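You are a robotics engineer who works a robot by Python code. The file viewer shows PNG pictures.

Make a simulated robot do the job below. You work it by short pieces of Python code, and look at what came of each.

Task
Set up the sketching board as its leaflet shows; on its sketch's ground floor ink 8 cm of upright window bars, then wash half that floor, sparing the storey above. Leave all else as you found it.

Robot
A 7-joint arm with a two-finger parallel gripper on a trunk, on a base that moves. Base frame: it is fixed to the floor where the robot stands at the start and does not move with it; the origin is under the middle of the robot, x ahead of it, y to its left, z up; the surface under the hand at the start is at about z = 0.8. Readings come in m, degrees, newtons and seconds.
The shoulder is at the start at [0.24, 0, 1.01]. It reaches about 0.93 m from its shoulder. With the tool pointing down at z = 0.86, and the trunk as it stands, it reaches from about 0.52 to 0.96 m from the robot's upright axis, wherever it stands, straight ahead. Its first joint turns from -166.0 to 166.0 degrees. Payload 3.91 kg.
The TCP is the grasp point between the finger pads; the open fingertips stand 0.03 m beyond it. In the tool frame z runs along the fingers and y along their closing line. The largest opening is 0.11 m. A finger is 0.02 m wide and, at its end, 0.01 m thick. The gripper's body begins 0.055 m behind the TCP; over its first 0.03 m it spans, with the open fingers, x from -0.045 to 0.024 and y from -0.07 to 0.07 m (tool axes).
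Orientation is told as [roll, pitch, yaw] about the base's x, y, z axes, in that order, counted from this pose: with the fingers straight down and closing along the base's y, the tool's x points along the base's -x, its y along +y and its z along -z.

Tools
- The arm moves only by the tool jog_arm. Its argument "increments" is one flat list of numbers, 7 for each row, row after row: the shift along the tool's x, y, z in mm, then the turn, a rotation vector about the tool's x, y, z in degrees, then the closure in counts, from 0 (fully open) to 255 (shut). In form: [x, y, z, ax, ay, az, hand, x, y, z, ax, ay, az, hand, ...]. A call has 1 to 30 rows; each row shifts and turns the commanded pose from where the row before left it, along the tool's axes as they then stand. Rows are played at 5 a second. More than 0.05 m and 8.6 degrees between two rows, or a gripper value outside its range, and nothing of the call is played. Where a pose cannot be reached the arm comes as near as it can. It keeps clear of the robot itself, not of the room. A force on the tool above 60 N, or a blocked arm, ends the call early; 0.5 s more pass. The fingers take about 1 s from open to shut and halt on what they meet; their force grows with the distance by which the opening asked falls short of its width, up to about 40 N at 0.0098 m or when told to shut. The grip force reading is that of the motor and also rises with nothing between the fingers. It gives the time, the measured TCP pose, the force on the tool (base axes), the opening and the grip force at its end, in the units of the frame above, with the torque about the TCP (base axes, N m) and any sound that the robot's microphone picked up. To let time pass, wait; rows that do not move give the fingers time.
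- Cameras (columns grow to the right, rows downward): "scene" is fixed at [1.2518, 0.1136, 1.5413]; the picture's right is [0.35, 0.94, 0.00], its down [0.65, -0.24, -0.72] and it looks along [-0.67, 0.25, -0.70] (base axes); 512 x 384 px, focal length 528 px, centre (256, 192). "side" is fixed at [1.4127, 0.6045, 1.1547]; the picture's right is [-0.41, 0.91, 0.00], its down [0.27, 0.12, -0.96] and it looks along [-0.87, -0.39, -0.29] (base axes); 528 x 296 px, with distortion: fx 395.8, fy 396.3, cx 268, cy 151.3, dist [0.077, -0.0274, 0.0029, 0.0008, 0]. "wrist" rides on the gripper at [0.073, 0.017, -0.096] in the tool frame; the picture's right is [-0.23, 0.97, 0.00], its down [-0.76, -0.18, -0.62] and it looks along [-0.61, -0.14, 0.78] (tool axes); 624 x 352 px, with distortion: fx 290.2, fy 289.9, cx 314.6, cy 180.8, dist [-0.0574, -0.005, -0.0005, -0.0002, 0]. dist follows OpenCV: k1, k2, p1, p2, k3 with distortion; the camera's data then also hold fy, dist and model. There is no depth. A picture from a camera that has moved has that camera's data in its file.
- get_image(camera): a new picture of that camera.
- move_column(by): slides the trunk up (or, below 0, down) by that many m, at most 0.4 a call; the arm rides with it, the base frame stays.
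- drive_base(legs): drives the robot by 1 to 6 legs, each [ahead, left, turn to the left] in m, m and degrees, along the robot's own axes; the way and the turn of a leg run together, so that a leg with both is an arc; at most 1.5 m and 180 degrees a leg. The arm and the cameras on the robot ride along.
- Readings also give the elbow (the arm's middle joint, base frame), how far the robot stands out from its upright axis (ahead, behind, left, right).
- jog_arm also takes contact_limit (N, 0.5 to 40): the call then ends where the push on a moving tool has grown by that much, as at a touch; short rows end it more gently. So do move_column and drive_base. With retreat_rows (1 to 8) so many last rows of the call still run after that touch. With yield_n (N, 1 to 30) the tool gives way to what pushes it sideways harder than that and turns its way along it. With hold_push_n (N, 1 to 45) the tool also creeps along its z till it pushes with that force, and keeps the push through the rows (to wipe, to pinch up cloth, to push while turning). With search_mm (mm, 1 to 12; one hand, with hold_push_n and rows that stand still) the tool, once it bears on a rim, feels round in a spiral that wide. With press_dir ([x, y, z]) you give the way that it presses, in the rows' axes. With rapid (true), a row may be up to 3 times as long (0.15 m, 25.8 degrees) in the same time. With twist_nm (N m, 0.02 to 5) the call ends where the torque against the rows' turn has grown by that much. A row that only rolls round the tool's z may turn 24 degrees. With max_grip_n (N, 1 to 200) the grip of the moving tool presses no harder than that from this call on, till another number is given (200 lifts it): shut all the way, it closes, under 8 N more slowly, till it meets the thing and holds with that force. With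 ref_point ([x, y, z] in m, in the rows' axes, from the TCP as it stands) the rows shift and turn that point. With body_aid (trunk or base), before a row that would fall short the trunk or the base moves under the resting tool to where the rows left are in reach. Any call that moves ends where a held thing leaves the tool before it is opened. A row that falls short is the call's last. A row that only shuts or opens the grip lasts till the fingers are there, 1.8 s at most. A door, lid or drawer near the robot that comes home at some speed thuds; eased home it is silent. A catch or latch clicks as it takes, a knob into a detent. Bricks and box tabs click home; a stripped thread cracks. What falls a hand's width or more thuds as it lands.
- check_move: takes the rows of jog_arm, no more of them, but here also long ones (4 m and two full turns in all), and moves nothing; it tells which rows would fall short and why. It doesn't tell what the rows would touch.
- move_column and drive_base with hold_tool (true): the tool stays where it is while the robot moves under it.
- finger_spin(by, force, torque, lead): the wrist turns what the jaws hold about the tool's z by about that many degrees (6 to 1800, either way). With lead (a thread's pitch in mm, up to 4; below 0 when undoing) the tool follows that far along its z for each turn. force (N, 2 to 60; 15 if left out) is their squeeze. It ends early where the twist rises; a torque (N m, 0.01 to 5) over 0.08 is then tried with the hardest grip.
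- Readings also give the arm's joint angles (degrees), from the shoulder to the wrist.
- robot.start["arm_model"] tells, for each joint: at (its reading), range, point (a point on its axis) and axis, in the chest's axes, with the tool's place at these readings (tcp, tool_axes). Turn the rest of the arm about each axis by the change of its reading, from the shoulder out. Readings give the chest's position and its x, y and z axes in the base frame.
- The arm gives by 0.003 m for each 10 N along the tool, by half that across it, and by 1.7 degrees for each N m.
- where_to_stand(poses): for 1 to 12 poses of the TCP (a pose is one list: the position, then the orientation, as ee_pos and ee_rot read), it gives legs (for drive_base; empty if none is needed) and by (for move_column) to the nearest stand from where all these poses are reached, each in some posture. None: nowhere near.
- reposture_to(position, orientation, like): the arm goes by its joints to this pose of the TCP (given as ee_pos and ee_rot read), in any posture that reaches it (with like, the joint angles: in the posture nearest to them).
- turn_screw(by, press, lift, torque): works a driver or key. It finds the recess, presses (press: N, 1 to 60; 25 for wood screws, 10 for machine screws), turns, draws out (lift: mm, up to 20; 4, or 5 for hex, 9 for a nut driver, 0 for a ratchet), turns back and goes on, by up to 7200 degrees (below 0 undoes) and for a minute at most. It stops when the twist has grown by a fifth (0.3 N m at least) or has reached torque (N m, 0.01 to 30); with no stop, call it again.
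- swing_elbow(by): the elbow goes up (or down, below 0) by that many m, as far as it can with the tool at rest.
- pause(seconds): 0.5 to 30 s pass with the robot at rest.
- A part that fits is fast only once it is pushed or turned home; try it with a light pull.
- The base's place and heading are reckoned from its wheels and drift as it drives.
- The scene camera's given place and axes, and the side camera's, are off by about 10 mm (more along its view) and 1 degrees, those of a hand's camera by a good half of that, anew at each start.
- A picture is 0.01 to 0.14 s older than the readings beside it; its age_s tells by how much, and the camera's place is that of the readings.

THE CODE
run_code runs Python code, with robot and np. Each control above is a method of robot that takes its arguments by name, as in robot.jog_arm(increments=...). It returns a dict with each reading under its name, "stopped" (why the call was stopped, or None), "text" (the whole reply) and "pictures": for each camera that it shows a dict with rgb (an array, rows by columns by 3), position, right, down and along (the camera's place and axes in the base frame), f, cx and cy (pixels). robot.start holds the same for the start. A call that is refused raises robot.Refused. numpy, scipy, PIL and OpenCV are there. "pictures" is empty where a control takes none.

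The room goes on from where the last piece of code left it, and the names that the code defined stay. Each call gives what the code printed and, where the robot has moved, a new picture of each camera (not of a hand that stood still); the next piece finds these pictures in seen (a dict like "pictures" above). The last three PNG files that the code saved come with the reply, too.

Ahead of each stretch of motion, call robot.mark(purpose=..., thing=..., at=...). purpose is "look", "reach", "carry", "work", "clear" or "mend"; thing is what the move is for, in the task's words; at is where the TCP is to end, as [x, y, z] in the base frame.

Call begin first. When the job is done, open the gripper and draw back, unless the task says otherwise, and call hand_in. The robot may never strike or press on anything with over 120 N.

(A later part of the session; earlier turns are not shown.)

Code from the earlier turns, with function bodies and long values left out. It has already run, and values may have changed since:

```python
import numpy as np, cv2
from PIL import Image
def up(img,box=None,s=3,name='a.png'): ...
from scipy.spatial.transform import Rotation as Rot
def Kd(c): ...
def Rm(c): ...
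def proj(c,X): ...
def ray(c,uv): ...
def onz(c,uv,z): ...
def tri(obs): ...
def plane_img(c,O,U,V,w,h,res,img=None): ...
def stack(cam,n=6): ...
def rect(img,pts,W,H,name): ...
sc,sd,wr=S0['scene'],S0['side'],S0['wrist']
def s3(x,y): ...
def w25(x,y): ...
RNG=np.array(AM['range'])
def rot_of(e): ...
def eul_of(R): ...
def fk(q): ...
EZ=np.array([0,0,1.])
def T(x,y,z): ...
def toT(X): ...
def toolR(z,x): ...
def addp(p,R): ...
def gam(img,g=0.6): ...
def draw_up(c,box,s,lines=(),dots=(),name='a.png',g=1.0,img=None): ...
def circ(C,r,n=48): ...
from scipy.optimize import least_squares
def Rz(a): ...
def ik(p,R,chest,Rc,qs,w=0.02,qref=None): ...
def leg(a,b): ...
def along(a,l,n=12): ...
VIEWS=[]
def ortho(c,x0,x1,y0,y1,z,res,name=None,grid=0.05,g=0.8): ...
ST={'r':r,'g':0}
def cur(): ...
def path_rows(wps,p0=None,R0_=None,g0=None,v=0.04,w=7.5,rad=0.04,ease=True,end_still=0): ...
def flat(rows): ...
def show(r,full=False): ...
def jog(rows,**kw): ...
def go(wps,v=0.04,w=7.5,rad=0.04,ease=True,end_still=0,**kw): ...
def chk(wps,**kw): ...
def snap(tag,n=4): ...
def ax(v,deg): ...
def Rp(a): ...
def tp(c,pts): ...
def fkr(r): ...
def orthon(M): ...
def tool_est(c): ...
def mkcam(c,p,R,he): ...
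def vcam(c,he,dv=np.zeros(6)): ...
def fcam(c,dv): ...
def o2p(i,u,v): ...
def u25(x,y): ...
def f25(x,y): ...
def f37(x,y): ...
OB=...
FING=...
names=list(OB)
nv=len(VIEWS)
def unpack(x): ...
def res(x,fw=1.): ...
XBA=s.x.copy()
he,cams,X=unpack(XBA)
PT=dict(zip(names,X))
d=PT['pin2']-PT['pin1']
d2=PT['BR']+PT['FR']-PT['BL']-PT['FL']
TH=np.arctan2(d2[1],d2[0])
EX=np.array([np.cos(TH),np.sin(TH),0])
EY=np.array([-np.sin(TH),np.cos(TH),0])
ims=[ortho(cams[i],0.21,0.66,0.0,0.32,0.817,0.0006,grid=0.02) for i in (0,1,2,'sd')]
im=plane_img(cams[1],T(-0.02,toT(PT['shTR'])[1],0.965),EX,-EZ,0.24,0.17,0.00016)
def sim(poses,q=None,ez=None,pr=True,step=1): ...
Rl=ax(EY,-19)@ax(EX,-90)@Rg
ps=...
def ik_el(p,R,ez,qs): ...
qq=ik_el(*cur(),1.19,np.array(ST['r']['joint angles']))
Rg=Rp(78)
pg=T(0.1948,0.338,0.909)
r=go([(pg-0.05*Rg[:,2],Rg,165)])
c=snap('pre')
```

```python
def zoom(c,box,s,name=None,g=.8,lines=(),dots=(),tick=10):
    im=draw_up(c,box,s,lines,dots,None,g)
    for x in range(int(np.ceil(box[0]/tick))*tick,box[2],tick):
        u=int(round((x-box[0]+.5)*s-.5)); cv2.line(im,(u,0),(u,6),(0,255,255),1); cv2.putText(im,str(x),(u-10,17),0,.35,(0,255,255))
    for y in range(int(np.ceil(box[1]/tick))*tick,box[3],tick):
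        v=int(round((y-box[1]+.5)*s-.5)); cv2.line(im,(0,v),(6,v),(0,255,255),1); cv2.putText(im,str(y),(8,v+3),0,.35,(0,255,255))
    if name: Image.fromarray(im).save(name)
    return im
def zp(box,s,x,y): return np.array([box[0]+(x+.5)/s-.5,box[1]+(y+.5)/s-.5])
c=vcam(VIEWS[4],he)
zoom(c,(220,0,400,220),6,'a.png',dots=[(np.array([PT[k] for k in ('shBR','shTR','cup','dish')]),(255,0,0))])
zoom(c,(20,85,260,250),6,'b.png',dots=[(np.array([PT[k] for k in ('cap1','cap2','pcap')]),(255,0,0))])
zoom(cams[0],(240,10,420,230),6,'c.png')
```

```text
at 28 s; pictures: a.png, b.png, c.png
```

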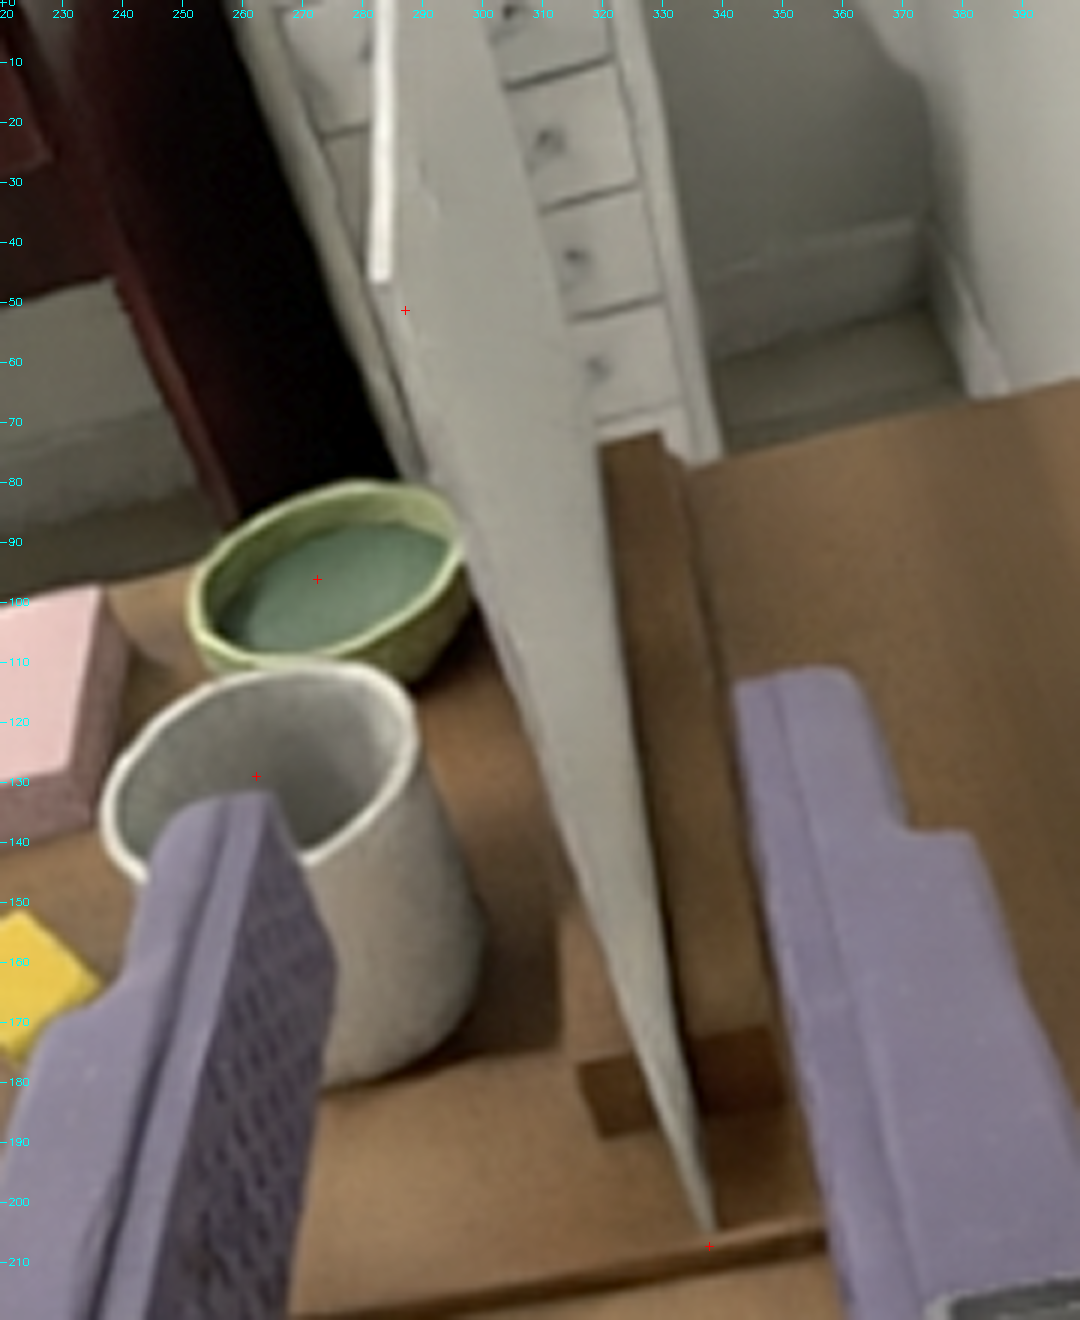

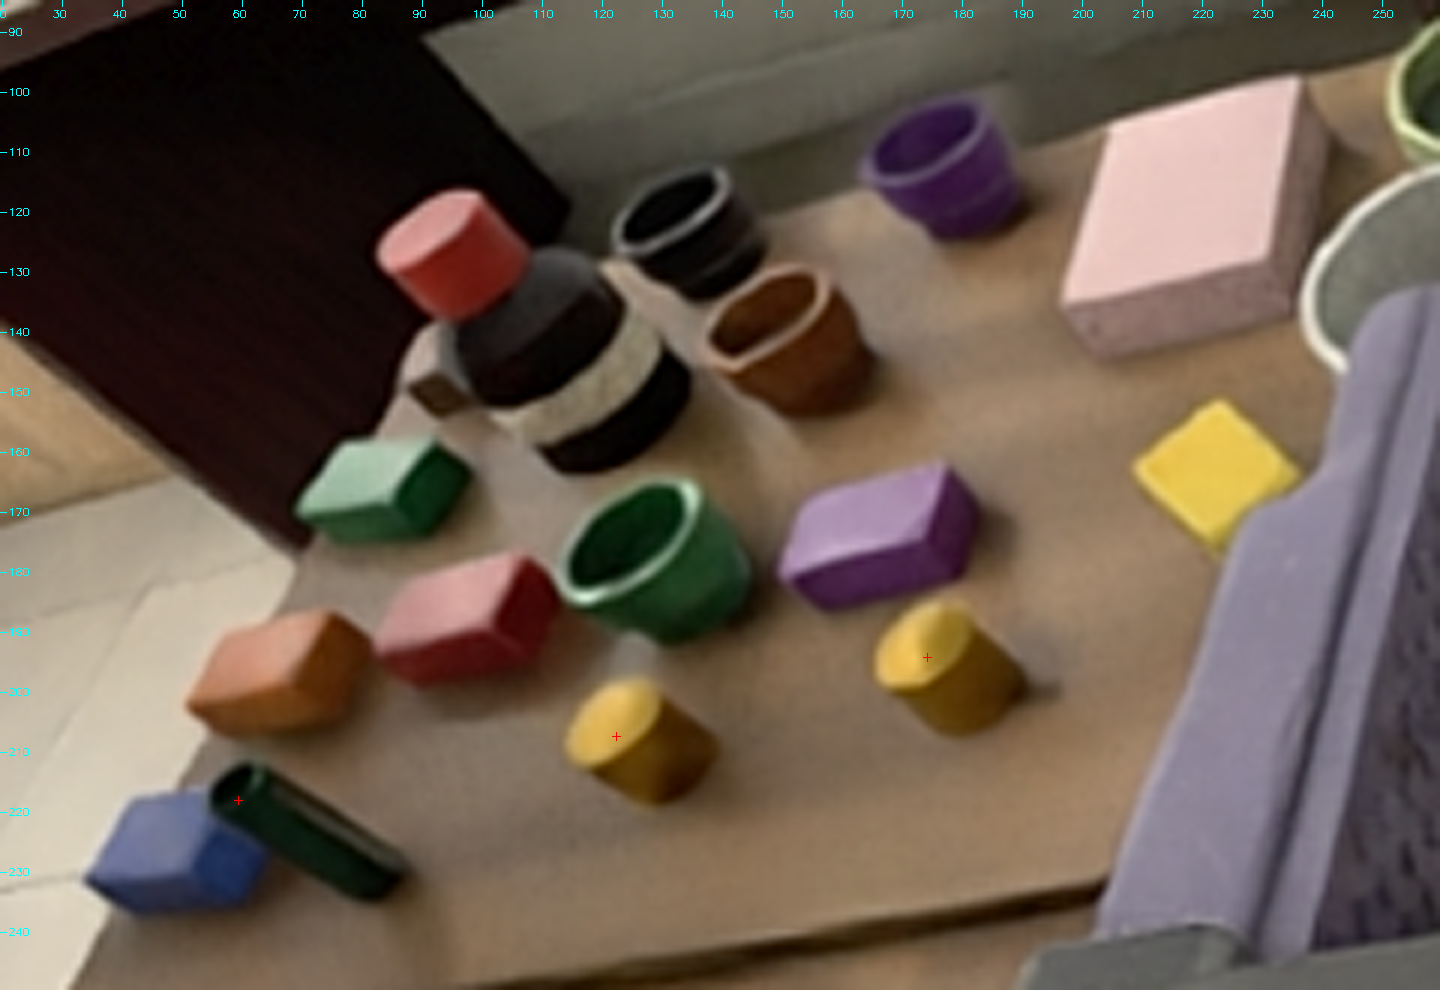

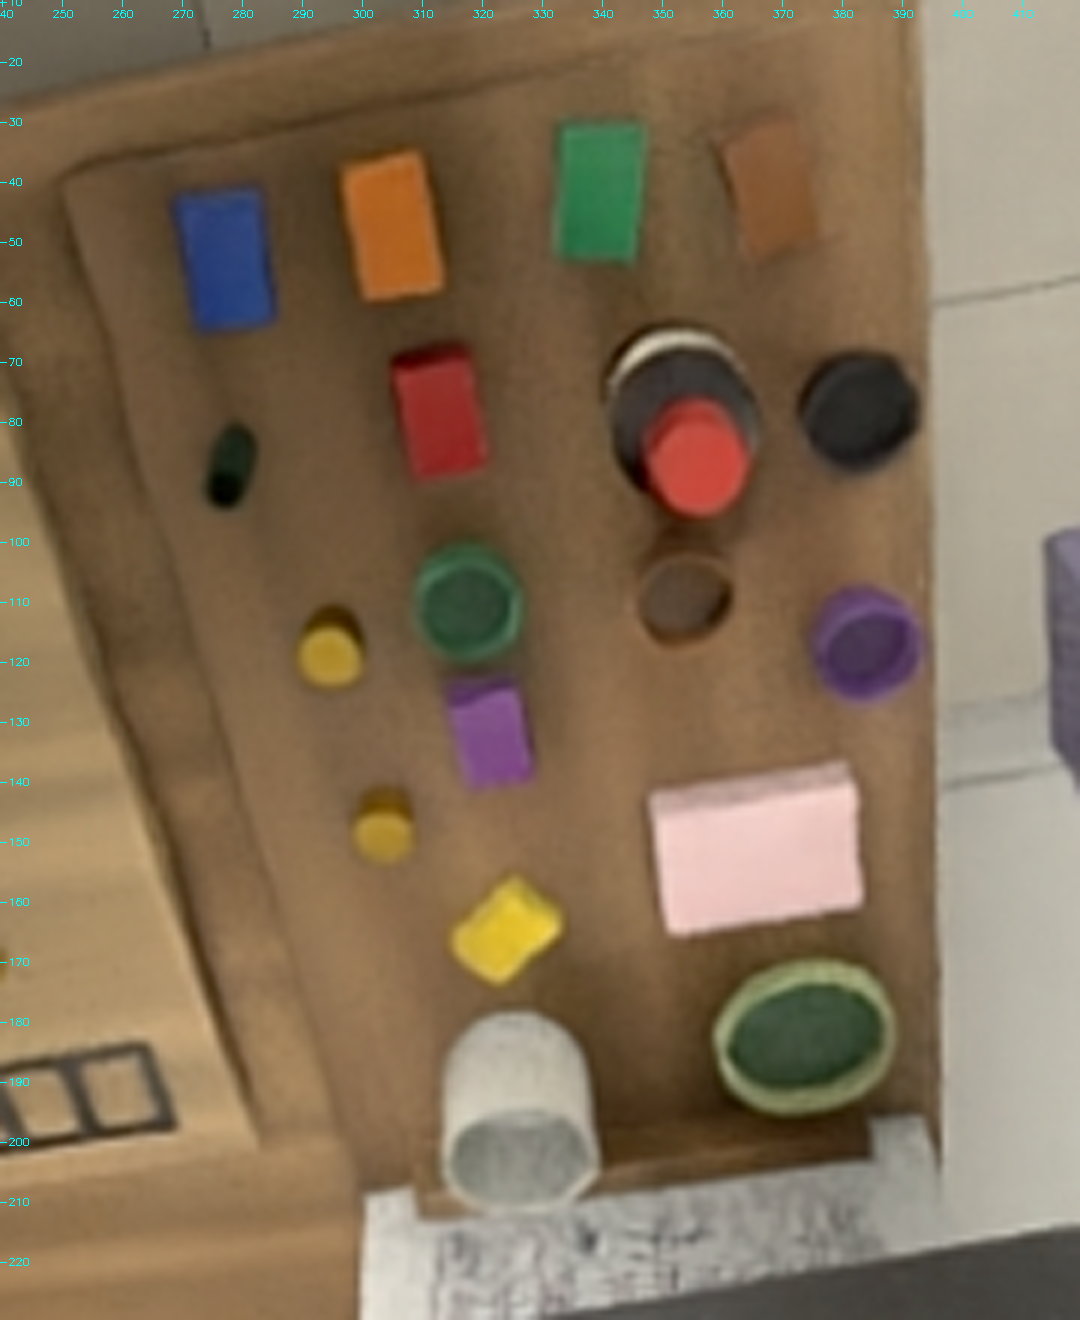

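```python
A_=lambda x,y: zp((220,0),6,x,y); B_=lambda x,y: zp((20,85),6,x,y); C_=lambda x,y: zp((240,10),6,x,y)
def setob(n,k,uv): OB[n]=[o for o in OB.get(n,[]) if o[0]!=k]+[(k,np.array(uv,float))]
setob('cap1',4,B_(922,646)); setob('cap2',4,B_(612,722)); setob('pcap',4,B_(238,789)); setob('cup',4,A_(260,767)); setob('dish',4,A_(328,577))
setob('cap1',0,C_(384,836)); setob('cap2',0,C_(330,657)); setob('pcap',0,C_(225,489)); setob('cup',0,C_(521,1157)); setob('dish',0,C_(805,1043))
for n,b,c_,s_ in [('potG',(631,545),(468,607),(364,853)),('potB',(769,319),(686,599),(328,782)),('potP',(926,139),(867,648),(327,712)),('potK',(673,210),(861,410),(223,766)),('bottle',(429,229),(697,465),(226,781)),
   ('spA',(1062,303),(651,810),(445,737)),('spB',(1272,259),(668,935),(509,707)),('spC',(1300,77),(863,904),(455,652)),('spD',(1106,130),(853,780),(397,682))]:
    setob(n,4,B_(*b)); setob(n,0,C_(*c_)); setob(n,'sc',s3(*s_))
setob('potG',3,u25(353,18))
for k in ('shBR','shTR'): OB.pop(k,None)
FING+=[(4,-1,.01,A_(268,793)),(4,-1,-.01,A_(337,965)),(4,1,.01,A_(733,683))]
def b2p(x,y): return proj(cams[1],T(-0.02+x*.00016,toT(PT['shTR'])[1],0.965-y*.00016))[0]
# sheet frame: origin between the holes, a to the right, b up
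SHO=[(1,'hL',b2p(318,153)),(1,'hR',b2p(1068,155)),(1,'TR',b2p(1316,94)),(1,'BR',b2p(1313,982)),(0,'BR',C_(363,1194)),(0,'BL',C_(922,1116)),(3,'BR',u25(969,107)),
     (4,'TR',A_(381,281)),(4,'BR',A_(710,1230)),('sc','TL',zp((150,120),9,311,131)),('sc','TR',zp((150,120),9,946,668)),('sc','BR',zp((150,120),9,969,1183)),('sc','hR',zp((150,120),9,790,598)),('sd','TL',s3(883,342)),('sd','BR',s3(870,582))]
SHL=[(4,'TL','TR',A_(386,0)),(4,'TL','BL',A_(482,0)),(4,'TL','BL',A_(593,440)),(1,'TL','TR',b2p(300,84))]
def sheet_pts(s):
    Rs=Rot.from_rotvec(s[3:6]).as_matrix()@np.c_[EX,EZ,-EY]; O=T(0.091,0.338,0.940)+s[:3]
    w,t,b=0.1+s[6],0.010+s[7],0.130+s[8]
    loc=dict(hL=(-.06,0),hR=(.06,0),TL=(-w,t),TR=(w,t),BL=(-w,-b),BR=(w,-b))
    return {k:O+Rs@[v[0],v[1],0] for k,v in loc.items()},O,Rs
def linedist(c,A,B,uv):
    n=np.cross(A-c['position'],B-c['position']); n/=np.linalg.norm(n); return ray(c,uv)[0]@n*c['f']
def solveBA(fw=1.,sheet=True,extra=None,pr=True):
    global names,nv,he,cams,PT,SH
    names=list(OB); nv=len(VIEWS); o=6+6*nv
    def un(x):
        he=x[:6]; cams={i:vcam(VIEWS[i],he,x[6+6*i:12+6*i]) for i in range(nv)}
        cams['sc']=fcam(sc,x[o:o+6]); cams['sd']=fcam(sd,x[o+6:o+12]); return he,cams,x[o+12:o+21],x[o+21:].reshape(-1,3)
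    byv={}
    for j,n in enumerate(names):
        for k,uv in OB[n]: byv.setdefault(k,[]).append((j,uv))
    byv={k:(np.array([a for a,b in v]),np.array([b for a,b in v])) for k,v in byv.items()}
    def f(x):
        he,cams,s,X=un(x); out=[]
        for k,(j,uv) in byv.items(): out.append(((proj(cams[k],X[j])-uv)/0.6).ravel())
        for i,sg,xx,uv in FING:
            c=cams[i]; out.append(fw*(proj(c,c['tp']+c['tR']@[xx,sg*c['gap']/2,.03])[0]-uv)/2.)
        out+=[he[:3]/.006,he[3:]/np.radians(.7)]
        dv=x[6:o].reshape(-1,6); out+=[(dv[:,:3]/.0006).ravel(),(dv[:,3:]/np.radians(.1)).ravel()]
        for j in (0,6): out+=[x[o+j:o+j+3]/.03,x[o+j+3:o+j+6]/np.radians(2.5)]
        sp,_,_=sheet_pts(s)
        for k,n,uv in SHO: out.append((proj(cams[k],sp[n])[0]-uv)/.6)
        for k,a,b,uv in SHL: out.append([linedist(cams[k],sp[a],sp[b],uv)/.6])
        out.append(s[6:]/.002)
        D=dict(zip(names,X)); out.append([(np.linalg.norm(D['pin1']-D['pin2'])-.12)/.0002,(D['pin1'][2]-D['pin2'][2])/.0003,(sp['BL'][2]-sp['BR'][2])/.0002,(D['cap1'][2]-D['cap2'][2])/.0003])
        if extra: out.append(extra(D,cams))
        return np.concatenate(out)
    c0={i:vcam(VIEWS[i],he) for i in range(nv)}; c0['sc']=cams['sc']; c0['sd']=cams['sd']
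    X0=[tri([(c0[k],uv) for k,uv in OB[n]])[0] for n in names]
    s=least_squares(f,np.r_[he,np.zeros(6*nv),XBA[30:42],np.zeros(9),np.ravel(X0)],x_scale=1e-3,loss='soft_l1',max_nfev=40)
    he,cams,SH,X=un(s.x); PT=dict(zip(names,X)); cov=np.linalg.inv(s.jac.T@s.jac)
    print('cost',round(s.cost,1),'he',np.round(he[:3]*1000,2),np.round(np.degrees(he[3:]),2),'sd',np.round(np.sqrt(np.diag(cov))[:3]*1000,2),np.round(np.degrees(np.sqrt(np.diag(cov))[3:6]),2))
    if pr:
        for n in names: print(n,np.round(toT(PT[n])*1000,1),[(k,np.round(proj(cams[k],PT[n])[0]-uv,1).tolist()) for k,uv in OB[n] if np.abs(proj(cams[k],PT[n])[0]-uv).max()>.8])
        print(np.round(s.x[6:o].reshape(-1,6)*[1000,1000,1000,57.3,57.3,57.3],2))
        print('fing',[np.round(proj(cams[i],cams[i]['tp']+cams[i]['tR']@[xx,s_*cams[i]['gap']/2,.03])[0]-uv,1).tolist() for i,s_,xx,uv in FING])
np.set_printoptions(suppress=True,linewidth=170)
solveBA(0.,pr=False); print({k:np.round(toT(v)*1000,1) for k,v in sheet_pts(SH)[0].items()},np.round(toT(PT['pin1'])*1000,1))
solveBA(1.); sp,O_,Rs_=sheet_pts(SH)
print({k:np.round(toT(v)*1000,1) for k,v in sp.items()},SH[6:]*1000)
print([(k,n,np.round(proj(cams[k],sp[n])[0]-uv,1).tolist()) for k,n,uv in SHO],[round(linedist(cams[k],sp[a],sp[b],uv),1) for k,a,b,uv in SHL])
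print('tool',np.round(toT(cams[4]['tp'])*1000,1))
```

```text
cost 49.4 he [ 3.75  2.02 -9.67] [-0.78 -0.58 -0.03] sd [1.04 1.14 1.07] [0.14 0.16 0.18]
{'hL': array([ 30.9, 336.7, 942.5]), 'hR': array([150.9, 336.3, 942.5]), 'TL': array([ -9.5, 336.6, 953.1]), 'TR': array([191.2, 335.9, 953. ]), 'BL': array([ -9.5, 340.2, 809.1]), 'BR': array([191.2, 339.4, 809. ])} [281.1 204.2 824.4]
cost 55.0 he [ 3.99  2.64 -7.39] [-0.72 -0.7  -0.16] sd [0.65 0.58 0.84] [0.13 0.13 0.15]
BL [243.4 284.  819.6] []
FL [243.1 246.  819. ] [('sc', [-0.9, -0.0])]
BR [437.3 284.1 820.5] []
FR [437.6 246.7 820.1] [('sc', [-0.0, 1.3])]
pin1 [280.1 205.2 823.3] []
pin2 [400.1 205.8 823.3] []
cap1 [150.2 181.2 822.1] []
cap2 [153.4 120.9 822.1] []
bFL [221.9   4.5 814.1] [(0, [-0.8, 0.1])]
bBL [221.1 301.7 814.6] []
cup [127.3 287.4 857.4] []
dish [ 30.3 284.2 824. ] []
pentip [249.2  29.1 830. ] []
pcap [165.6  62.2 838.5] []
ring1 [478.3 265.5 820.1] [(2, [-0.1, 1.5])]
potG [112.9 111.4 825. ] []
potB [ 53.9 120.2 824.5] []
potP [  5.8 144.4 825.7] []
potK [  4.4  77.5 824.8] []
bottle [ 50.6  68.3 862.9] []
spA [ 68.6 189.1 822. ] [(0, [1.3, 0.7]), ('sc', [0.1, 1.0])]
spB [ 70.2 233.4 821.9] []
spC [  9.8 231.9 821.4] [(0, [-0.2, -0.9])]
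spD [ 11.6 188.  822.2] [('sc', [-0.5, 1.1])]
[[ 0.17  0.24  0.16  0.02 -0.03 -0.02]
 [-0.18 -0.31 -0.14 -0.01  0.02  0.03]
 [-1.3   0.8   0.47  0.04  0.03 -0.04]
 [ 0.37 -0.4  -0.04 -0.01 -0.    0.02]
 [ 0.25 -0.08 -0.43  0.02 -0.02  0.02]]
fing [[1.3, -1.7], [1.0, 0.6], [-1.7, -0.5], [-2.0, -0.5], [0.3, -1.0], [1.4, -0.1], [-2.2, -0.4], [-0.9, -0.1], [1.5, -1.3], [1.7, 0.7], [-1.4, 0.8]]
{'hL': array([ 29.9, 336.8, 941.4]), 'hR': array([149.9, 336.6, 941.3]), 'TL': array([-10.3, 336.6, 952.2]), 'TR': array([190. , 336.2, 952.1]), 'BL': array([-10.3, 340.3, 808.2]), 'BR': array([190. , 340. , 808.2])} [0.14244542 0.80783269 3.21531073]
[(1, 'hL', [0.2, -0.2]), (1, 'hR', [0.2, -0.2]), (1, 'TR', [-0.3, 0.7]), (1, 'BR', [0.3, 0.9]), (0, 'BR', [0.5, 0.1]), (0, 'BL', [-0.2, -0.1]), (3, 'BR', [-0.1, 0.2]), (4, 'TR', [0.0, 0.1]), (4, 'BR', [-0.2, 0.3]), ('sc', 'TL', [0.6, 0.1]), ('sc', 'TR', [-0.6, 0.5]), ('sc', 'BR', [-0.3, -1.1]), ('sc', 'hR', [1.8, -0.4]), ('sd', 'TL', [0.3, -4.0]), ('sd', 'BR', [-0.3, 0.3])] [np.float64(0.1), np.float64(-0.9), np.float64(0.4), np.float64(-0.4)]
tool [245.2 337.3 919.3]
at 28 s; pictures: none, as the robot has not moved
```

```python
def now():
    """best estimate of the present TCP pose: reading, camera place and commanded"""
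    c=robot.get_image(camera='wrist')['pictures']['wrist']; c=dict(c); c['p'],c['R']=cur(); return tool_est(c)
def go(wps,v=0.04,w=7.5,rad=0.04,ease=True,end_still=0,base=None,**kw):
    p0,Ra=now() if base is None else base
    rows,ps=path_rows(wps,p0,Ra,v=v,w=w,rad=rad,ease=ease,end_still=end_still); ST['aim']=ps[-1]; return jog(rows,**kw)
def grip(g,n=1,**kw): return jog([[0,0,0,0,0,0,g]]*n,**kw)
Rg=ax(EX,1.5)@Rp(78); pg=T(0.1945,0.3375,0.909)
r=go([(pg,Rg,200)],v=0.02,base=(cams[4]['tp'],cams[4]['tR']))
robot.mark(purpose='reach',thing='sketch sheet',at=list(pg))
r=grip(255); c=snap('gripped')
c=vcam(c,he); sp,O_,Rs_=sheet_pts(SH)
outl=lambda sp:[(np.array([sp[k] for k in ('TL','TR','BR','BL','TL')]),(0,255,255)),]
zoom(c,(200,0,400,260),5,'a.png',lines=outl(sp),dots=[(np.array([PT[k] for k in ('cup','dish','spB','spC')]+[sp['hR']]),(255,0,0))])
```

```text
t 29.4 T [193.1 338.3 909.7] z [-0.978  0.009 -0.206] x [-0.206 -0.025  0.978] F [0.0, -0.3, 0.4] gap 0.0237 gf 0.0 q [ 43  69 -89  71 -30  58 -91] el [0.55 0.01 1.  ]  
    joints allow a turn about the tool's z of: [300.0, -90.0]
t 30.1 T [193.  337.9 909.6] z [-0.978  0.006 -0.206] x [-0.206 -0.024  0.978] F [0.0, -0.3, -0.6] gap 0.0008 gf 40.4 q [ 43  69 -89  71 -30  58 -91] el [0.55 0.01 1.  ]  
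    mean force: [-0.04, -0.05, 0.04] | joints allow a turn about the tool's z of: [300.0, -90.0]
at 30 s; pictures: scene, wrist, side, a.png
```

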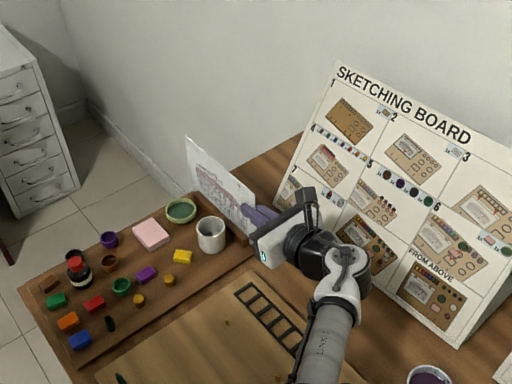

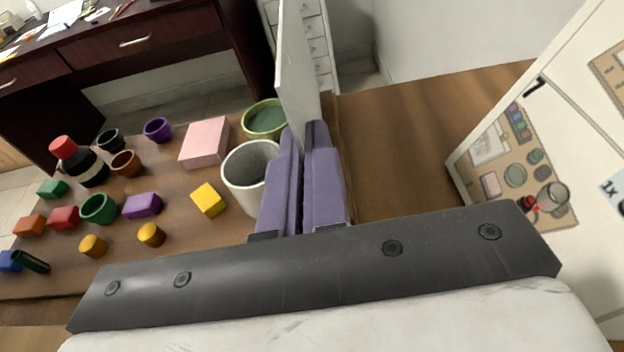

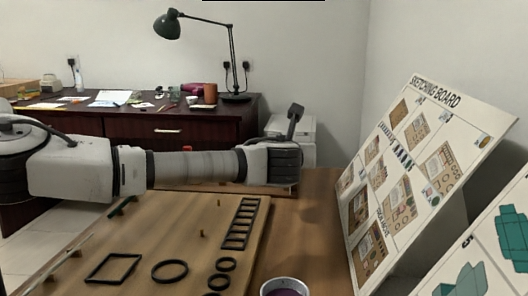

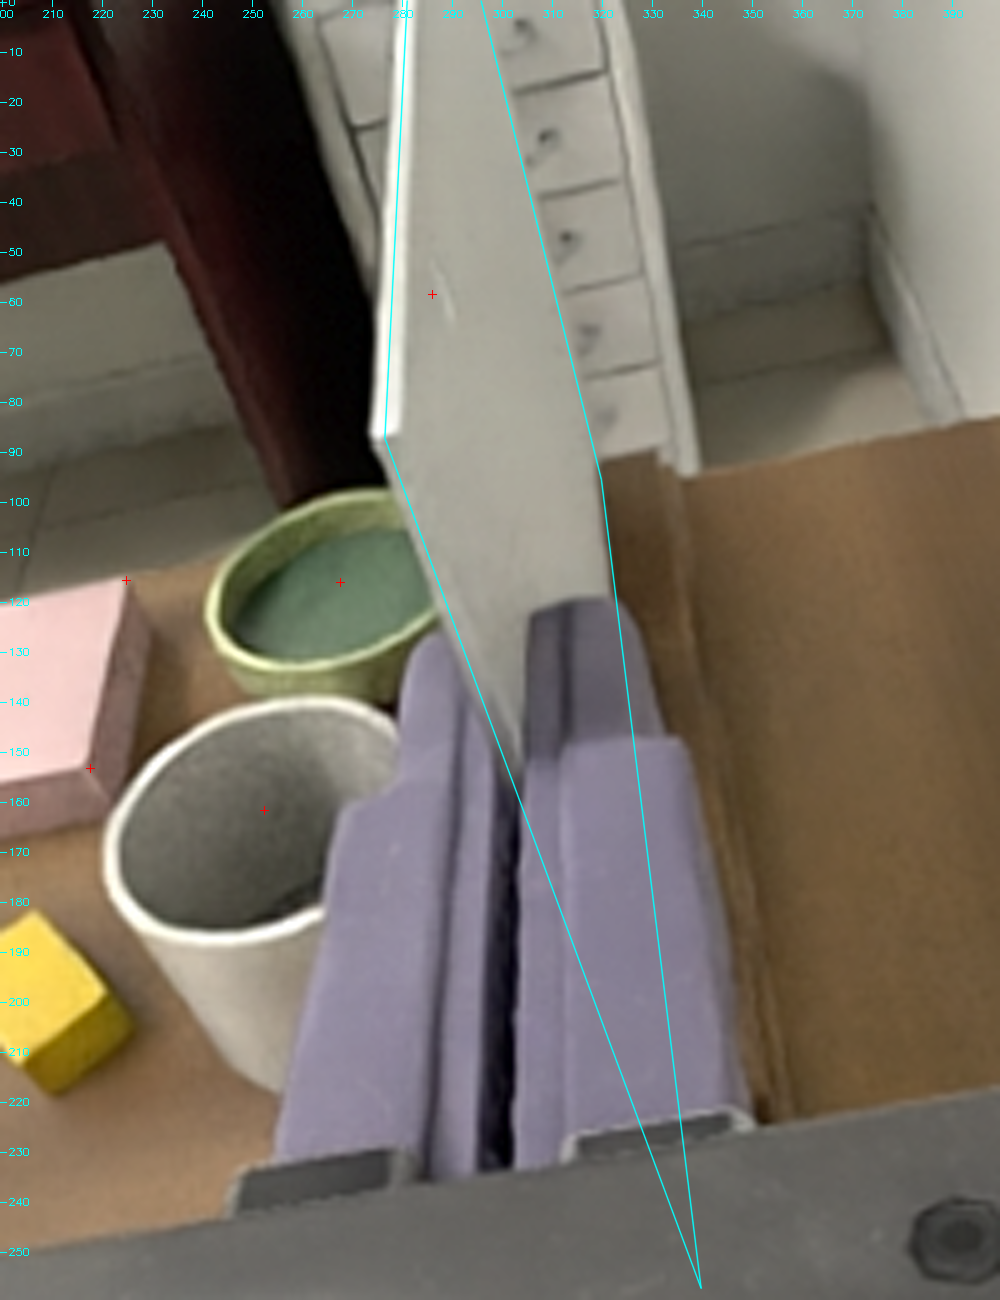

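```python
D_=lambda x,y: zp((200,0),5,x,y)
def track(i,ns,refs,half=0.012,srch=0.004,res=0.0003,thr=.75):
    c=cams[i] if i in cams else vcam(VIEWS[i],he); out={}
    for n in ns:
        X=PT[n]; uv=proj(c,X)[0]
        if not(8<uv[0]<616 and 8<uv[1]<344): continue
        best=None
        for k in refs:
            u0=dict(OB[n]).get(k)
            if u0 is None: continue
            X0=onz(cams[k],u0,X[2])
            a=plane_img(cams[k],X0-half*EX+half*EY,EX,-EY,2*half,2*half,res).astype(np.float32)
            h=half+srch; b=plane_img(c,X-h*EX+h*EY,EX,-EY,2*h,2*h,res).astype(np.float32)
            m=cv2.matchTemplate(b,a,cv2.TM_CCOEFF_NORMED); _,mx,_,l=cv2.minMaxLoc(m)
            if not(0<l[0]<m.shape[1]-1 and 0<l[1]<m.shape[0]-1): continue
            sub=lambda a,b,c_:0.5*(a-c_)/(a-2*b+c_)
            lx=l[0]+sub(m[l[1],l[0]-1],mx,m[l[1],l[0]+1]); ly=l[1]+sub(m[l[1]-1,l[0]],mx,m[l[1]+1,l[0]])
            Y=X+(lx*res-srch)*EX-(ly*res-srch)*EY
            if best is None or mx>best[0]: best=(mx,proj(c,Y)[0])
        if best and best[0]>thr: setob(n,i,best[1]); out[n]=(round(best[0],2),np.round(best[1]-uv,1).tolist())
    print(out)
track(5,['cap1','cap2','potG','potB','potP','potK','bottle','spA','spB','spC','spD'],[4])
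SHO.append((5,'TR',D_(384,434)))
solveBA(1.,pr=False); sp,O_,Rs_=sheet_pts(SH); c=cams[5]
print({k:np.round(toT(v)*1000,1) for k,v in sp.items()},'tool',np.round(toT(c['tp'])*1000,1))
Ot=c['tR'].T@(O_-c['tp']); Rt=c['tR'].T@Rs_; print(Ot*1000,Rt)
# once gripped, the sheet lies in the pads' plane
a_=Rt[:,0]*[1,0,1]; a_/=np.linalg.norm(a_); n_=np.array([0,-1.,0]); Rt=np.c_[a_,np.cross(n_,a_),n_]; Ot=Ot*[1,0,1]
ZB=0.8155
def lay(th,dz=0,dx=0,dy=0):
    pm=(PT['pin1']+PT['pin2'])/2; d=PT['pin2']-PT['pin1']; d[2]=0; ex=(d/np.linalg.norm(d)+EX)/2; ex/=np.linalg.norm(ex); ey=np.cross(EZ,ex)
    Of=np.array([pm[0],pm[1],ZB+.0007]); piv=Of-0.1001*ex; Q=ax(ey,-th)
    Rs=Q@np.c_[ex,ey,EZ]; O=piv+Q@(Of-piv)+dz*EZ+dx*EX+dy*EY
    R=Rs@Rt.T; return O-R@Ot,R
body=np.array([[x,y,z] for x in(-.045,.024) for y in(-.07,.07) for z in(-.055,-.085)])
for th in (17,18,19,20):
    p,R=lay(th); B=toT(p+body@R.T); print(th,np.round(toT(p),4),'low corner',np.round(B[B[:,2].argmin()],3),'wrist',np.round(toT(p-.205*R[:,2]),3))
pl,Rl=lay(19,0.012); p0,Ra=c['tp'],c['tR']
W=[(p0+0.04*Rs_[:,1],Ra,255,0.015),(T(0.30,0.33,0.99),ax(EX,-12)@Ra,255),(T(0.43,0.23,0.965),ax(EY,-12)@ax(EX,-68)@Ra,255),(pl+.02*EZ,Rl,255),(pl,Rl,255,.015)]
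rows,ps=path_rows(W,p0,Ra,rad=.02,w=6.5,v=.035)
loc=np.array([[-.1,.011,0],[.1,.011,0],[.1,-.133,0],[-.1,-.133,0]])
for p,R in ps[::2]: print(np.round(toT(p+(Ot+loc@Rt.T)@R.T)[[0,3,2]]*1000).astype(int).tolist())
print(len(rows),robot.check_move(increments=flat(rows[:30]))['text']); sim(ps,step=5)
```

```text
{'cap1': (0.91, [-0.4, 0.3]), 'cap2': (0.94, [-0.2, -0.3]), 'potG': (0.92, [-0.6, 0.4]), 'potB': (0.92, [-0.3, 0.2]), 'potP': (0.89, [0.1, -0.8]), 'potK': (0.94, [0.2, -0.3]), 'bottle': (0.98, [0.3, -0.3]), 'spA': (0.99, [-0.0, -0.1]), 'spB': (0.87, [1.0, 1.1]), 'spC': (0.97, [0.2, -0.3]), 'spD': (0.96, [0.1, 0.2])}
cost 57.7 he [ 3.9   2.6  -7.34] [-0.72 -0.69 -0.16] sd [0.63 0.56 0.78] [0.13 0.13 0.14]
{'hL': array([ 29.9, 336.8, 941.3]), 'hR': array([149.9, 336.6, 941.3]), 'TL': array([-10.2, 336.6, 952.2]), 'TR': array([190. , 336.2, 952.2]), 'BL': array([-10.2, 340.4, 808.1]), 'BR': array([190. , 340. , 808.1])} tool [193.5 337.3 908.7]
[53.1398742   0.1625621  94.64211895] [[-0.20504436  0.97875265 -0.00026042]
 [-0.00158966 -0.0005991  -0.99999856]
 [-0.97875139 -0.20504365  0.00167872]]
17 [0.4348 0.1731 0.8757] low corner [0.502 0.208 0.823] wrist [0.627 0.216 0.934]
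18 [0.4338 0.1731 0.8791] low corner [0.502 0.208 0.828] wrist [0.624 0.216 0.941]
19 [0.4326 0.1731 0.8825] low corner [0.502 0.208 0.832] wrist [0.622 0.216 0.948]
20 [0.4315 0.1731 0.8858] low corner [0.501 0.208 0.837] wrist [0.62  0.216 0.954]
[[-10, 336, 961], [-10, 340, 817], [190, 340, 817]]
[[-7, 335, 990], [-7, 339, 846], [193, 339, 846]]
[[50, 337, 1015], [50, 324, 872], [250, 323, 872]]
[[104, 336, 1028], [106, 301, 889], [306, 299, 891]]
[[133, 325, 1010], [139, 260, 881], [338, 256, 893]]
[[162, 312, 989], [171, 220, 878], [370, 215, 899]]
[[192, 295, 966], [203, 181, 878], [401, 177, 910]]
[[221, 273, 942], [233, 143, 881], [429, 142, 922]]
[[232, 248, 899], [240, 108, 867], [433, 107, 920]]
[[240, 220, 851], [240, 76, 849], [430, 76, 913]]
[[240, 216, 828], [240, 72, 828], [430, 73, 893]]
21 every row is in reach
0 [ 43  70 -89  72 -30  57 -90] 0.0 el [0.55 0.02 1.01] wr [0.39 0.34 0.96]
5 [ 51  77 -88  72 -24  68 -79] 0.0 el [ 0.6  -0.01  1.05] wr [0.49 0.34 1.03]
10 [ 61  84 -97  77 -18  75 -54] 0.0 el [ 0.65 -0.05  1.09] wr [0.56 0.3  1.03]
15 [  68   90 -107   80  -13   82  -31] 0.0 el [ 0.67 -0.08  1.12] wr [0.62 0.26 1.02]
20 [  71   91 -116   87  -12   78  -20] 0.0 el [ 0.68 -0.1   1.12] wr [0.62 0.22 0.96]
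at 30 s; pictures: scene, wrist, side
```

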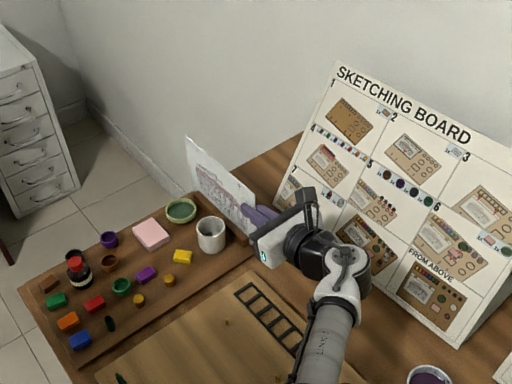

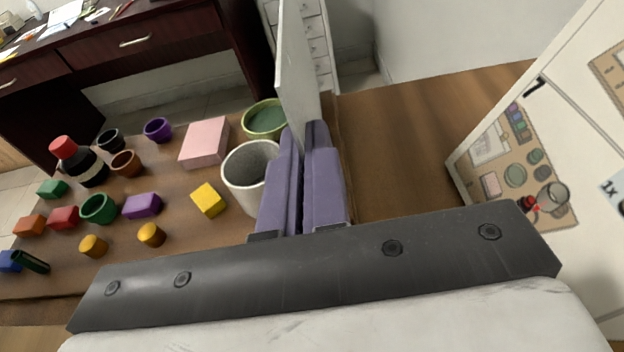

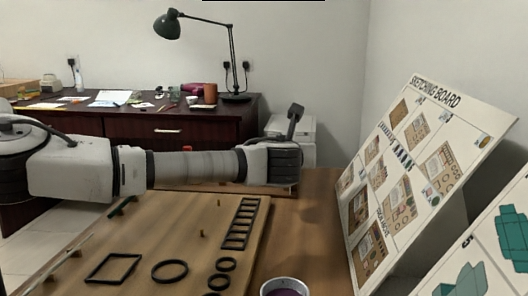

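```python
robot.mark(purpose='carry',thing='sketch sheet',at=list(lay(19)[0]))
r=jog(rows); c=snap('hover'); c=vcam(c,he)
def sheet_held(p,R):
    O=p+R@Ot; Rs=R@Rt
    L=dict(hL=(-.06,0),hR=(.06,0),TL=(-.1001,.0108),TR=(.1001,.0108),BL=(-.1001,-.1332),BR=(.1001,-.1332))
    return {k:O+Rs@[v[0],v[1],0] for k,v in L.items()}
sp=sheet_held(c['tp'],c['tR']); print({k:np.round(toT(v)*1000,1) for k,v in sp.items()})
def live(name,n=4):
    d=dict(cams[{'scene':'sc','side':'sd'}[name]]); d['rgb']=stack(name,n)['rgb']; return d
pinl=[(np.array([PT[k]*[1,1,0]+[0,0,ZB],PT[k]*[1,1,0]+[0,0,ZB+.015]]),(255,0,0)) for k in('pin1','pin2')]
lad=[(np.array([PT[k] for k in('BL','BR','FR','FL','BL')]),(255,255,0))]
holes=[(np.array([sp['hL'],sp['hR']]),(0,0,255))]
zoom(live('scene'),(130,260,330,384),7,'a.png',lines=outl(sp)+pinl+lad,dots=holes,g=1)
zoom(c,(200,0,440,220),6,'b.png',lines=outl(sp)+pinl+lad,dots=holes)
```

```text
t 34.8 T [431.9 174.2 895.4] z [-0.924 -0.206 -0.323] x [-0.197  0.979 -0.059] F [-0.1, 0.0, -0.4] gap 0.0008 gf 39.5 q [  71   91 -117   87  -12   78  -20] el [ 0.68 -0.11  1.12]  
    joints allow a turn about the tool's z of: [210.0, -180.0]
{'hL': array([277.9, 206.7, 841.9]), 'hR': array([391.3, 206.9, 881.3]), 'TL': array([240. , 217.4, 828.9]), 'TR': array([429.1, 217.7, 894.5]), 'BL': array([240.6,  73.4, 827.7]), 'BR': array([429.7,  73.7, 893.4])}
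at 35 s; pictures: scene, wrist, side, a.png, b.png
```

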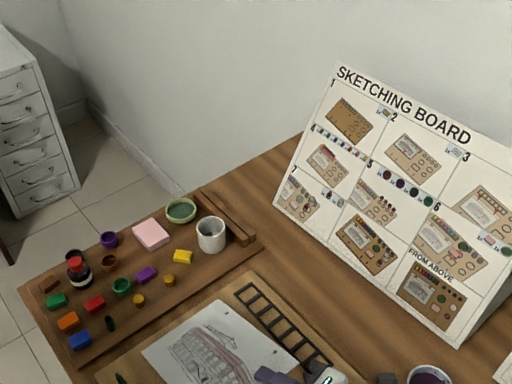

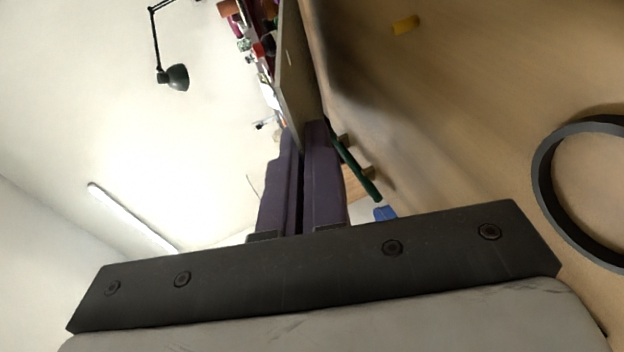

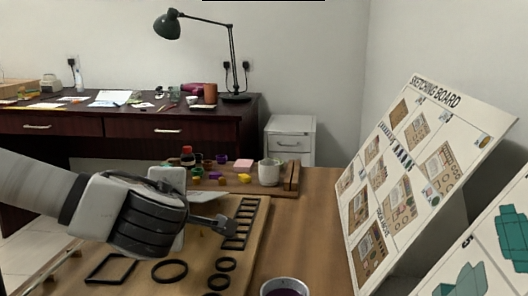

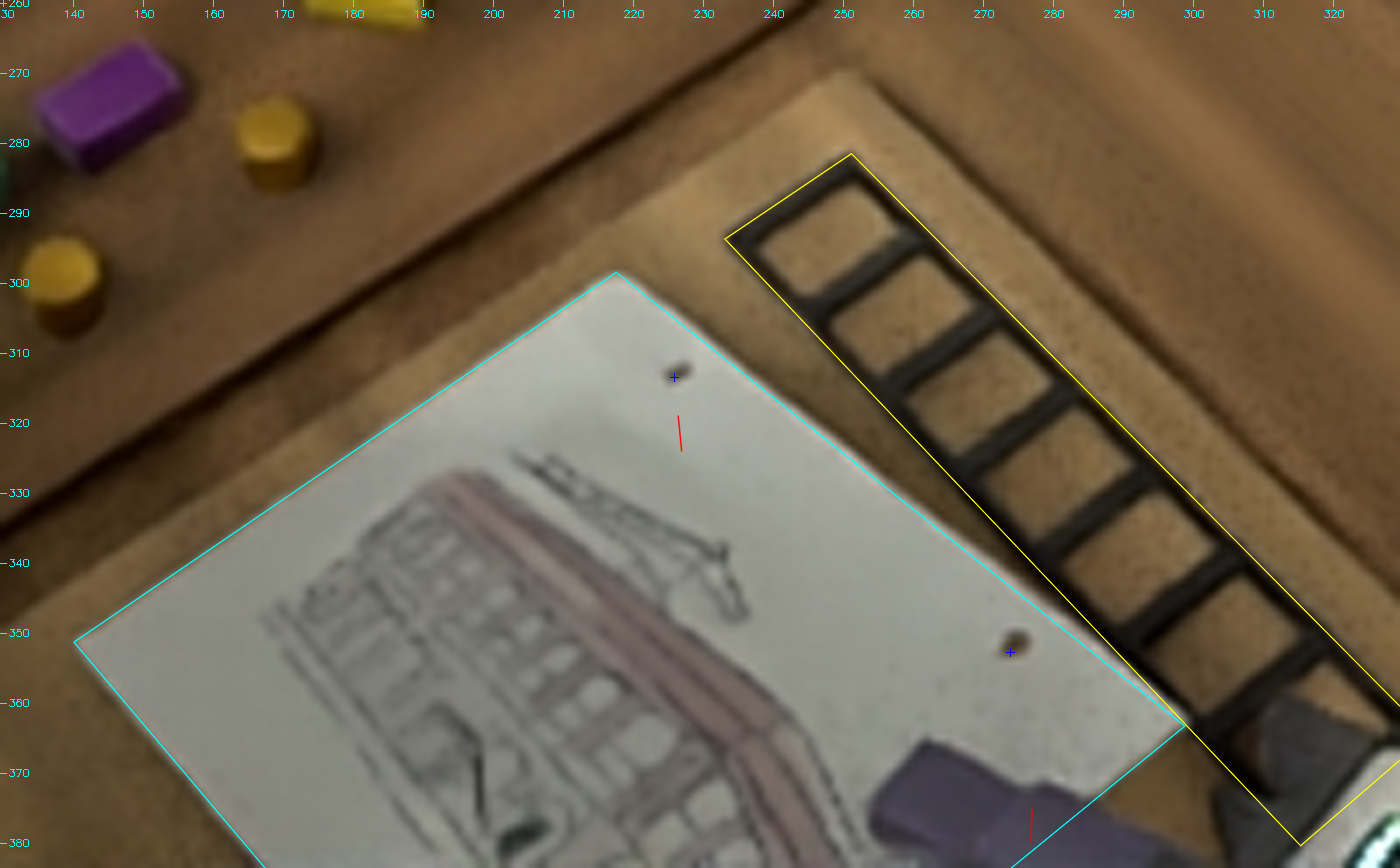

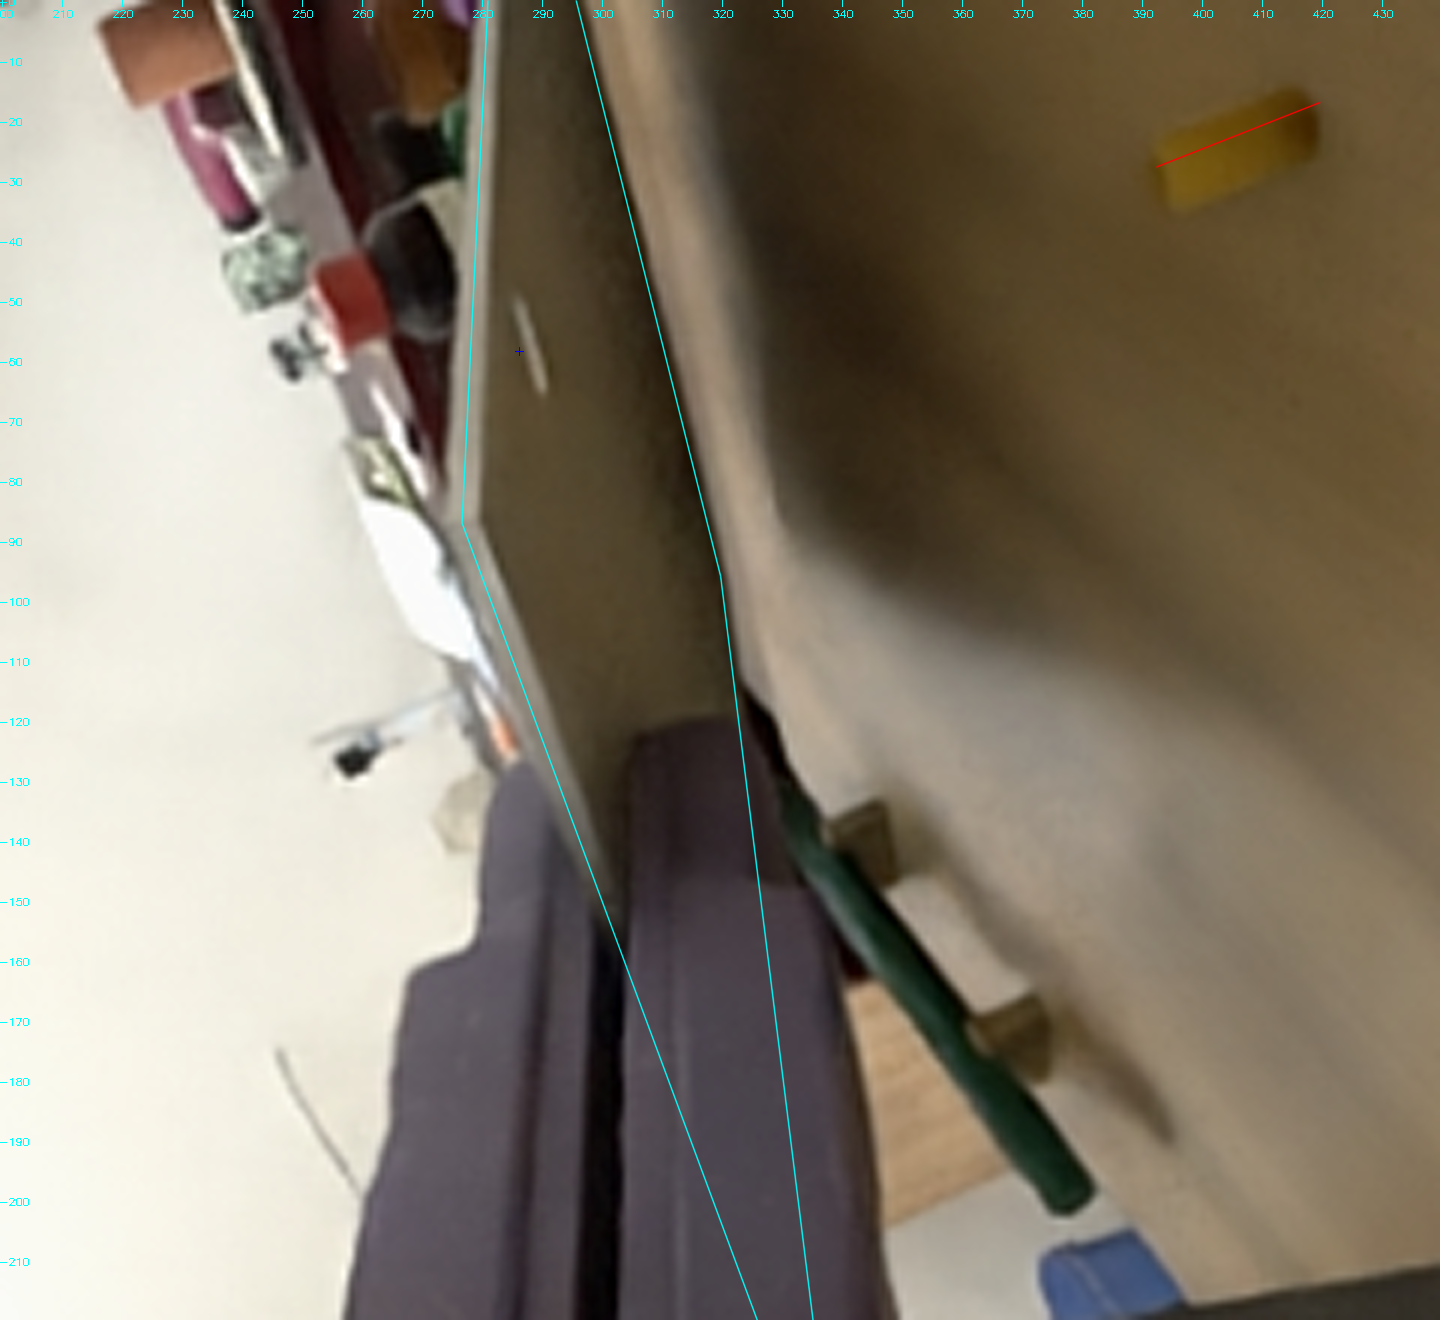

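```python
def cen(c,uv,r,fn,bgr=2,thr=.25):
    img=fn(c['rgb'].astype(float)); uv=np.array(uv,float)
    for it in range(4):
        yy,xx=np.mgrid[0:img.shape[0],0:img.shape[1]]; d=np.hypot(xx-uv[0],yy-uv[1])
        ring=(d>r)&(d<=r+bgr); A=np.c_[np.ones(ring.sum()),xx[ring],yy[ring]]; k=np.linalg.lstsq(A,img[ring],rcond=None)[0]
        w_=(img-(k[0]+k[1]*xx+k[2]*yy))*(d<=r); w_=np.clip(w_-thr*w_.max(),0,None)
        uv=np.array([(w_*xx).sum(),(w_*yy).sum()])/w_.sum()
    return uv
dark=lambda a:-a.mean(2); yel=lambda a:-(a[...,2]+1)/(a[...,0]+a[...,1]+2); nb=lambda a:-a[...,2]
for n in('pin1','pin2'):
    for k,uv in list(OB[n]):
        rr={0:5,1:9,2:9,3:8,'sc':5,'sd':6}[k]
        u=cen(cams[k],uv,rr,nb); u2=cen(cams[k],uv,rr,yel); print(n,k,np.round(uv,2),np.round(u-uv,2),np.round(u2-uv,2)); setob(n,k,(u+u2)/2)
u=cen(VIEWS[6],(406,24.8),19,yel,3); print(u); setob('pin2',6,u)
solveBA(1.,pr=False); print([(n,np.round(toT(PT[n])*1000,2),[(k,np.round(proj(cams[k],PT[n])[0]-uv,1).tolist()) for k,uv in OB[n]]) for n in('pin1','pin2')])
L1=live('scene',6); L2=live('side',6)
hl=cen(L1,(226.4,312.8),3.5,dark); hr=cen(L1,(274.5,351.5),3.5,dark)
c=cams[6]; sp=sheet_held(c['tp'],c['tR']); print({k:np.round(toT(v)*1000,1) for k,v in sp.items()})
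print(hl,hr,proj(L1,[sp['hL'],sp['hR']]))
print('scene holes',np.round(toT(onz(L1,hl,sp['hL'][2]))*1000,1),np.round(toT(onz(L1,hr,sp['hR'][2]))*1000,1))
def edge_off(c,A,B,inward,fn=lambda a:a[...,2],n=20,w=.006,t0=.1,t1=.9):
    img=fn(c['rgb'].astype(np.float32)); s=np.linspace(-w,w,61); out=[]
    for t in np.linspace(t0,t1,n):
        uv=proj(c,A+(B-A)*t+s[:,None]*inward).astype(np.float32)
        if uv[:,1].max()>img.shape[0]-2: continue
        pr_=cv2.remap(img,uv[None,:,0],uv[None,:,1],cv2.INTER_CUBIC)[0]; lo,hi=pr_[:8].mean(),pr_[-8:].mean(); f=(pr_-lo)/(hi-lo)
        i=np.argmax(f>.5); out.append((t,s[i-1]+(s[i]-s[i-1])*(.5-f[i-1])/(f[i]-f[i-1])))
    o=np.array(out); k=np.polyfit(o[:,0],o[:,1],1); return np.round(np.polyval(k,[o[0,0],o[-1,0]])*1000,2)
Rs=c['tR']@Rt
print('left',edge_off(L1,sp['TL'],sp['BL'],Rs[:,0]),'top',edge_off(L1,sp['TL'],sp['TR'],-Rs[:,1],t1=.6),'bot',edge_off(L1,sp['BL'],sp['BR'],Rs[:,1],t0=.03,t1=.3))
zoom(L2,(160,175,260,250),12,'a.png',lines=outl(sp)+pinl+lad,g=1)
```

```text
pin1 0 [238.88 170.52] [0.13 0.03] [0.11 0.19]
pin1 1 [136.66  65.24] [ 0.58 -0.66] [ 0.46 -0.49]
pin1 2 [326.41  66.13] [ 0.21 -0.7 ] [ 0.17 -0.61]
pin1 3 [251.56 160.4 ] [ 0.35 -0.06] [0.31 0.  ]
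pin1 sc [226.67 321.67] [-0.09  0.42] [-0.13  0.3 ]
pin1 sd [218.33 201.67] [0.05 0.67] [0.13 0.78]
pin2 1 [37.32 93.72] [ 0.05 -0.59] [-0.  -0.5]
pin2 2 [343.5 174.8] [ 0.37 -0.21] [ 0.3  -0.13]
pin2 sc [277.   377.33] [-0.25  0.22] [-0.6   0.25]
pin2 sd [201.33 232.33] [0.16 0.69] [0.09 0.62]
[406.64647104  23.61258274]
cost 56.7 he [ 3.98  2.55 -7.49] [-0.72 -0.68 -0.12] sd [0.58 0.55 0.69] [0.12 0.12 0.13]
[('pin1', array([280.17, 205.05, 822.79]), [(0, [-0.0, 0.1]), (1, [-0.1, 0.0]), (2, [-0.0, -0.1]), (3, [-0.2, 0.0]), ('sc', [0.1, -0.5]), ('sd', [0.1, 0.2])]), ('pin2', array([400.16, 205.29, 822.83]), [(1, [-0.3, -0.2]), (2, [-0.0, 0.0]), ('sc', [0.1, 0.1]), ('sd', [0.3, 0.1]), (6, [-0.0, -0.1])])]
{'hL': array([277.8, 206.9, 842. ]), 'hR': array([391.1, 207.1, 881.3]), 'TL': array([239.8, 217.7, 828.9]), 'TR': array([429. , 217.9, 894.5]), 'BL': array([240.5,  73.7, 827.7]), 'BR': array([429.6,  74. , 893.4])}
[226.39981518 312.80197217] [274.54540995 351.50527442] [[226.01221187 313.17409226]
 [273.97813213 352.49515002]]
scene holes [277.6 207.8 842. ] [390.5 208.7 881.3]
left [-0.5   0.33] top [-0.88 -1.09] bot [-1.12 -0.83]
at 35 s; pictures: a.png
```

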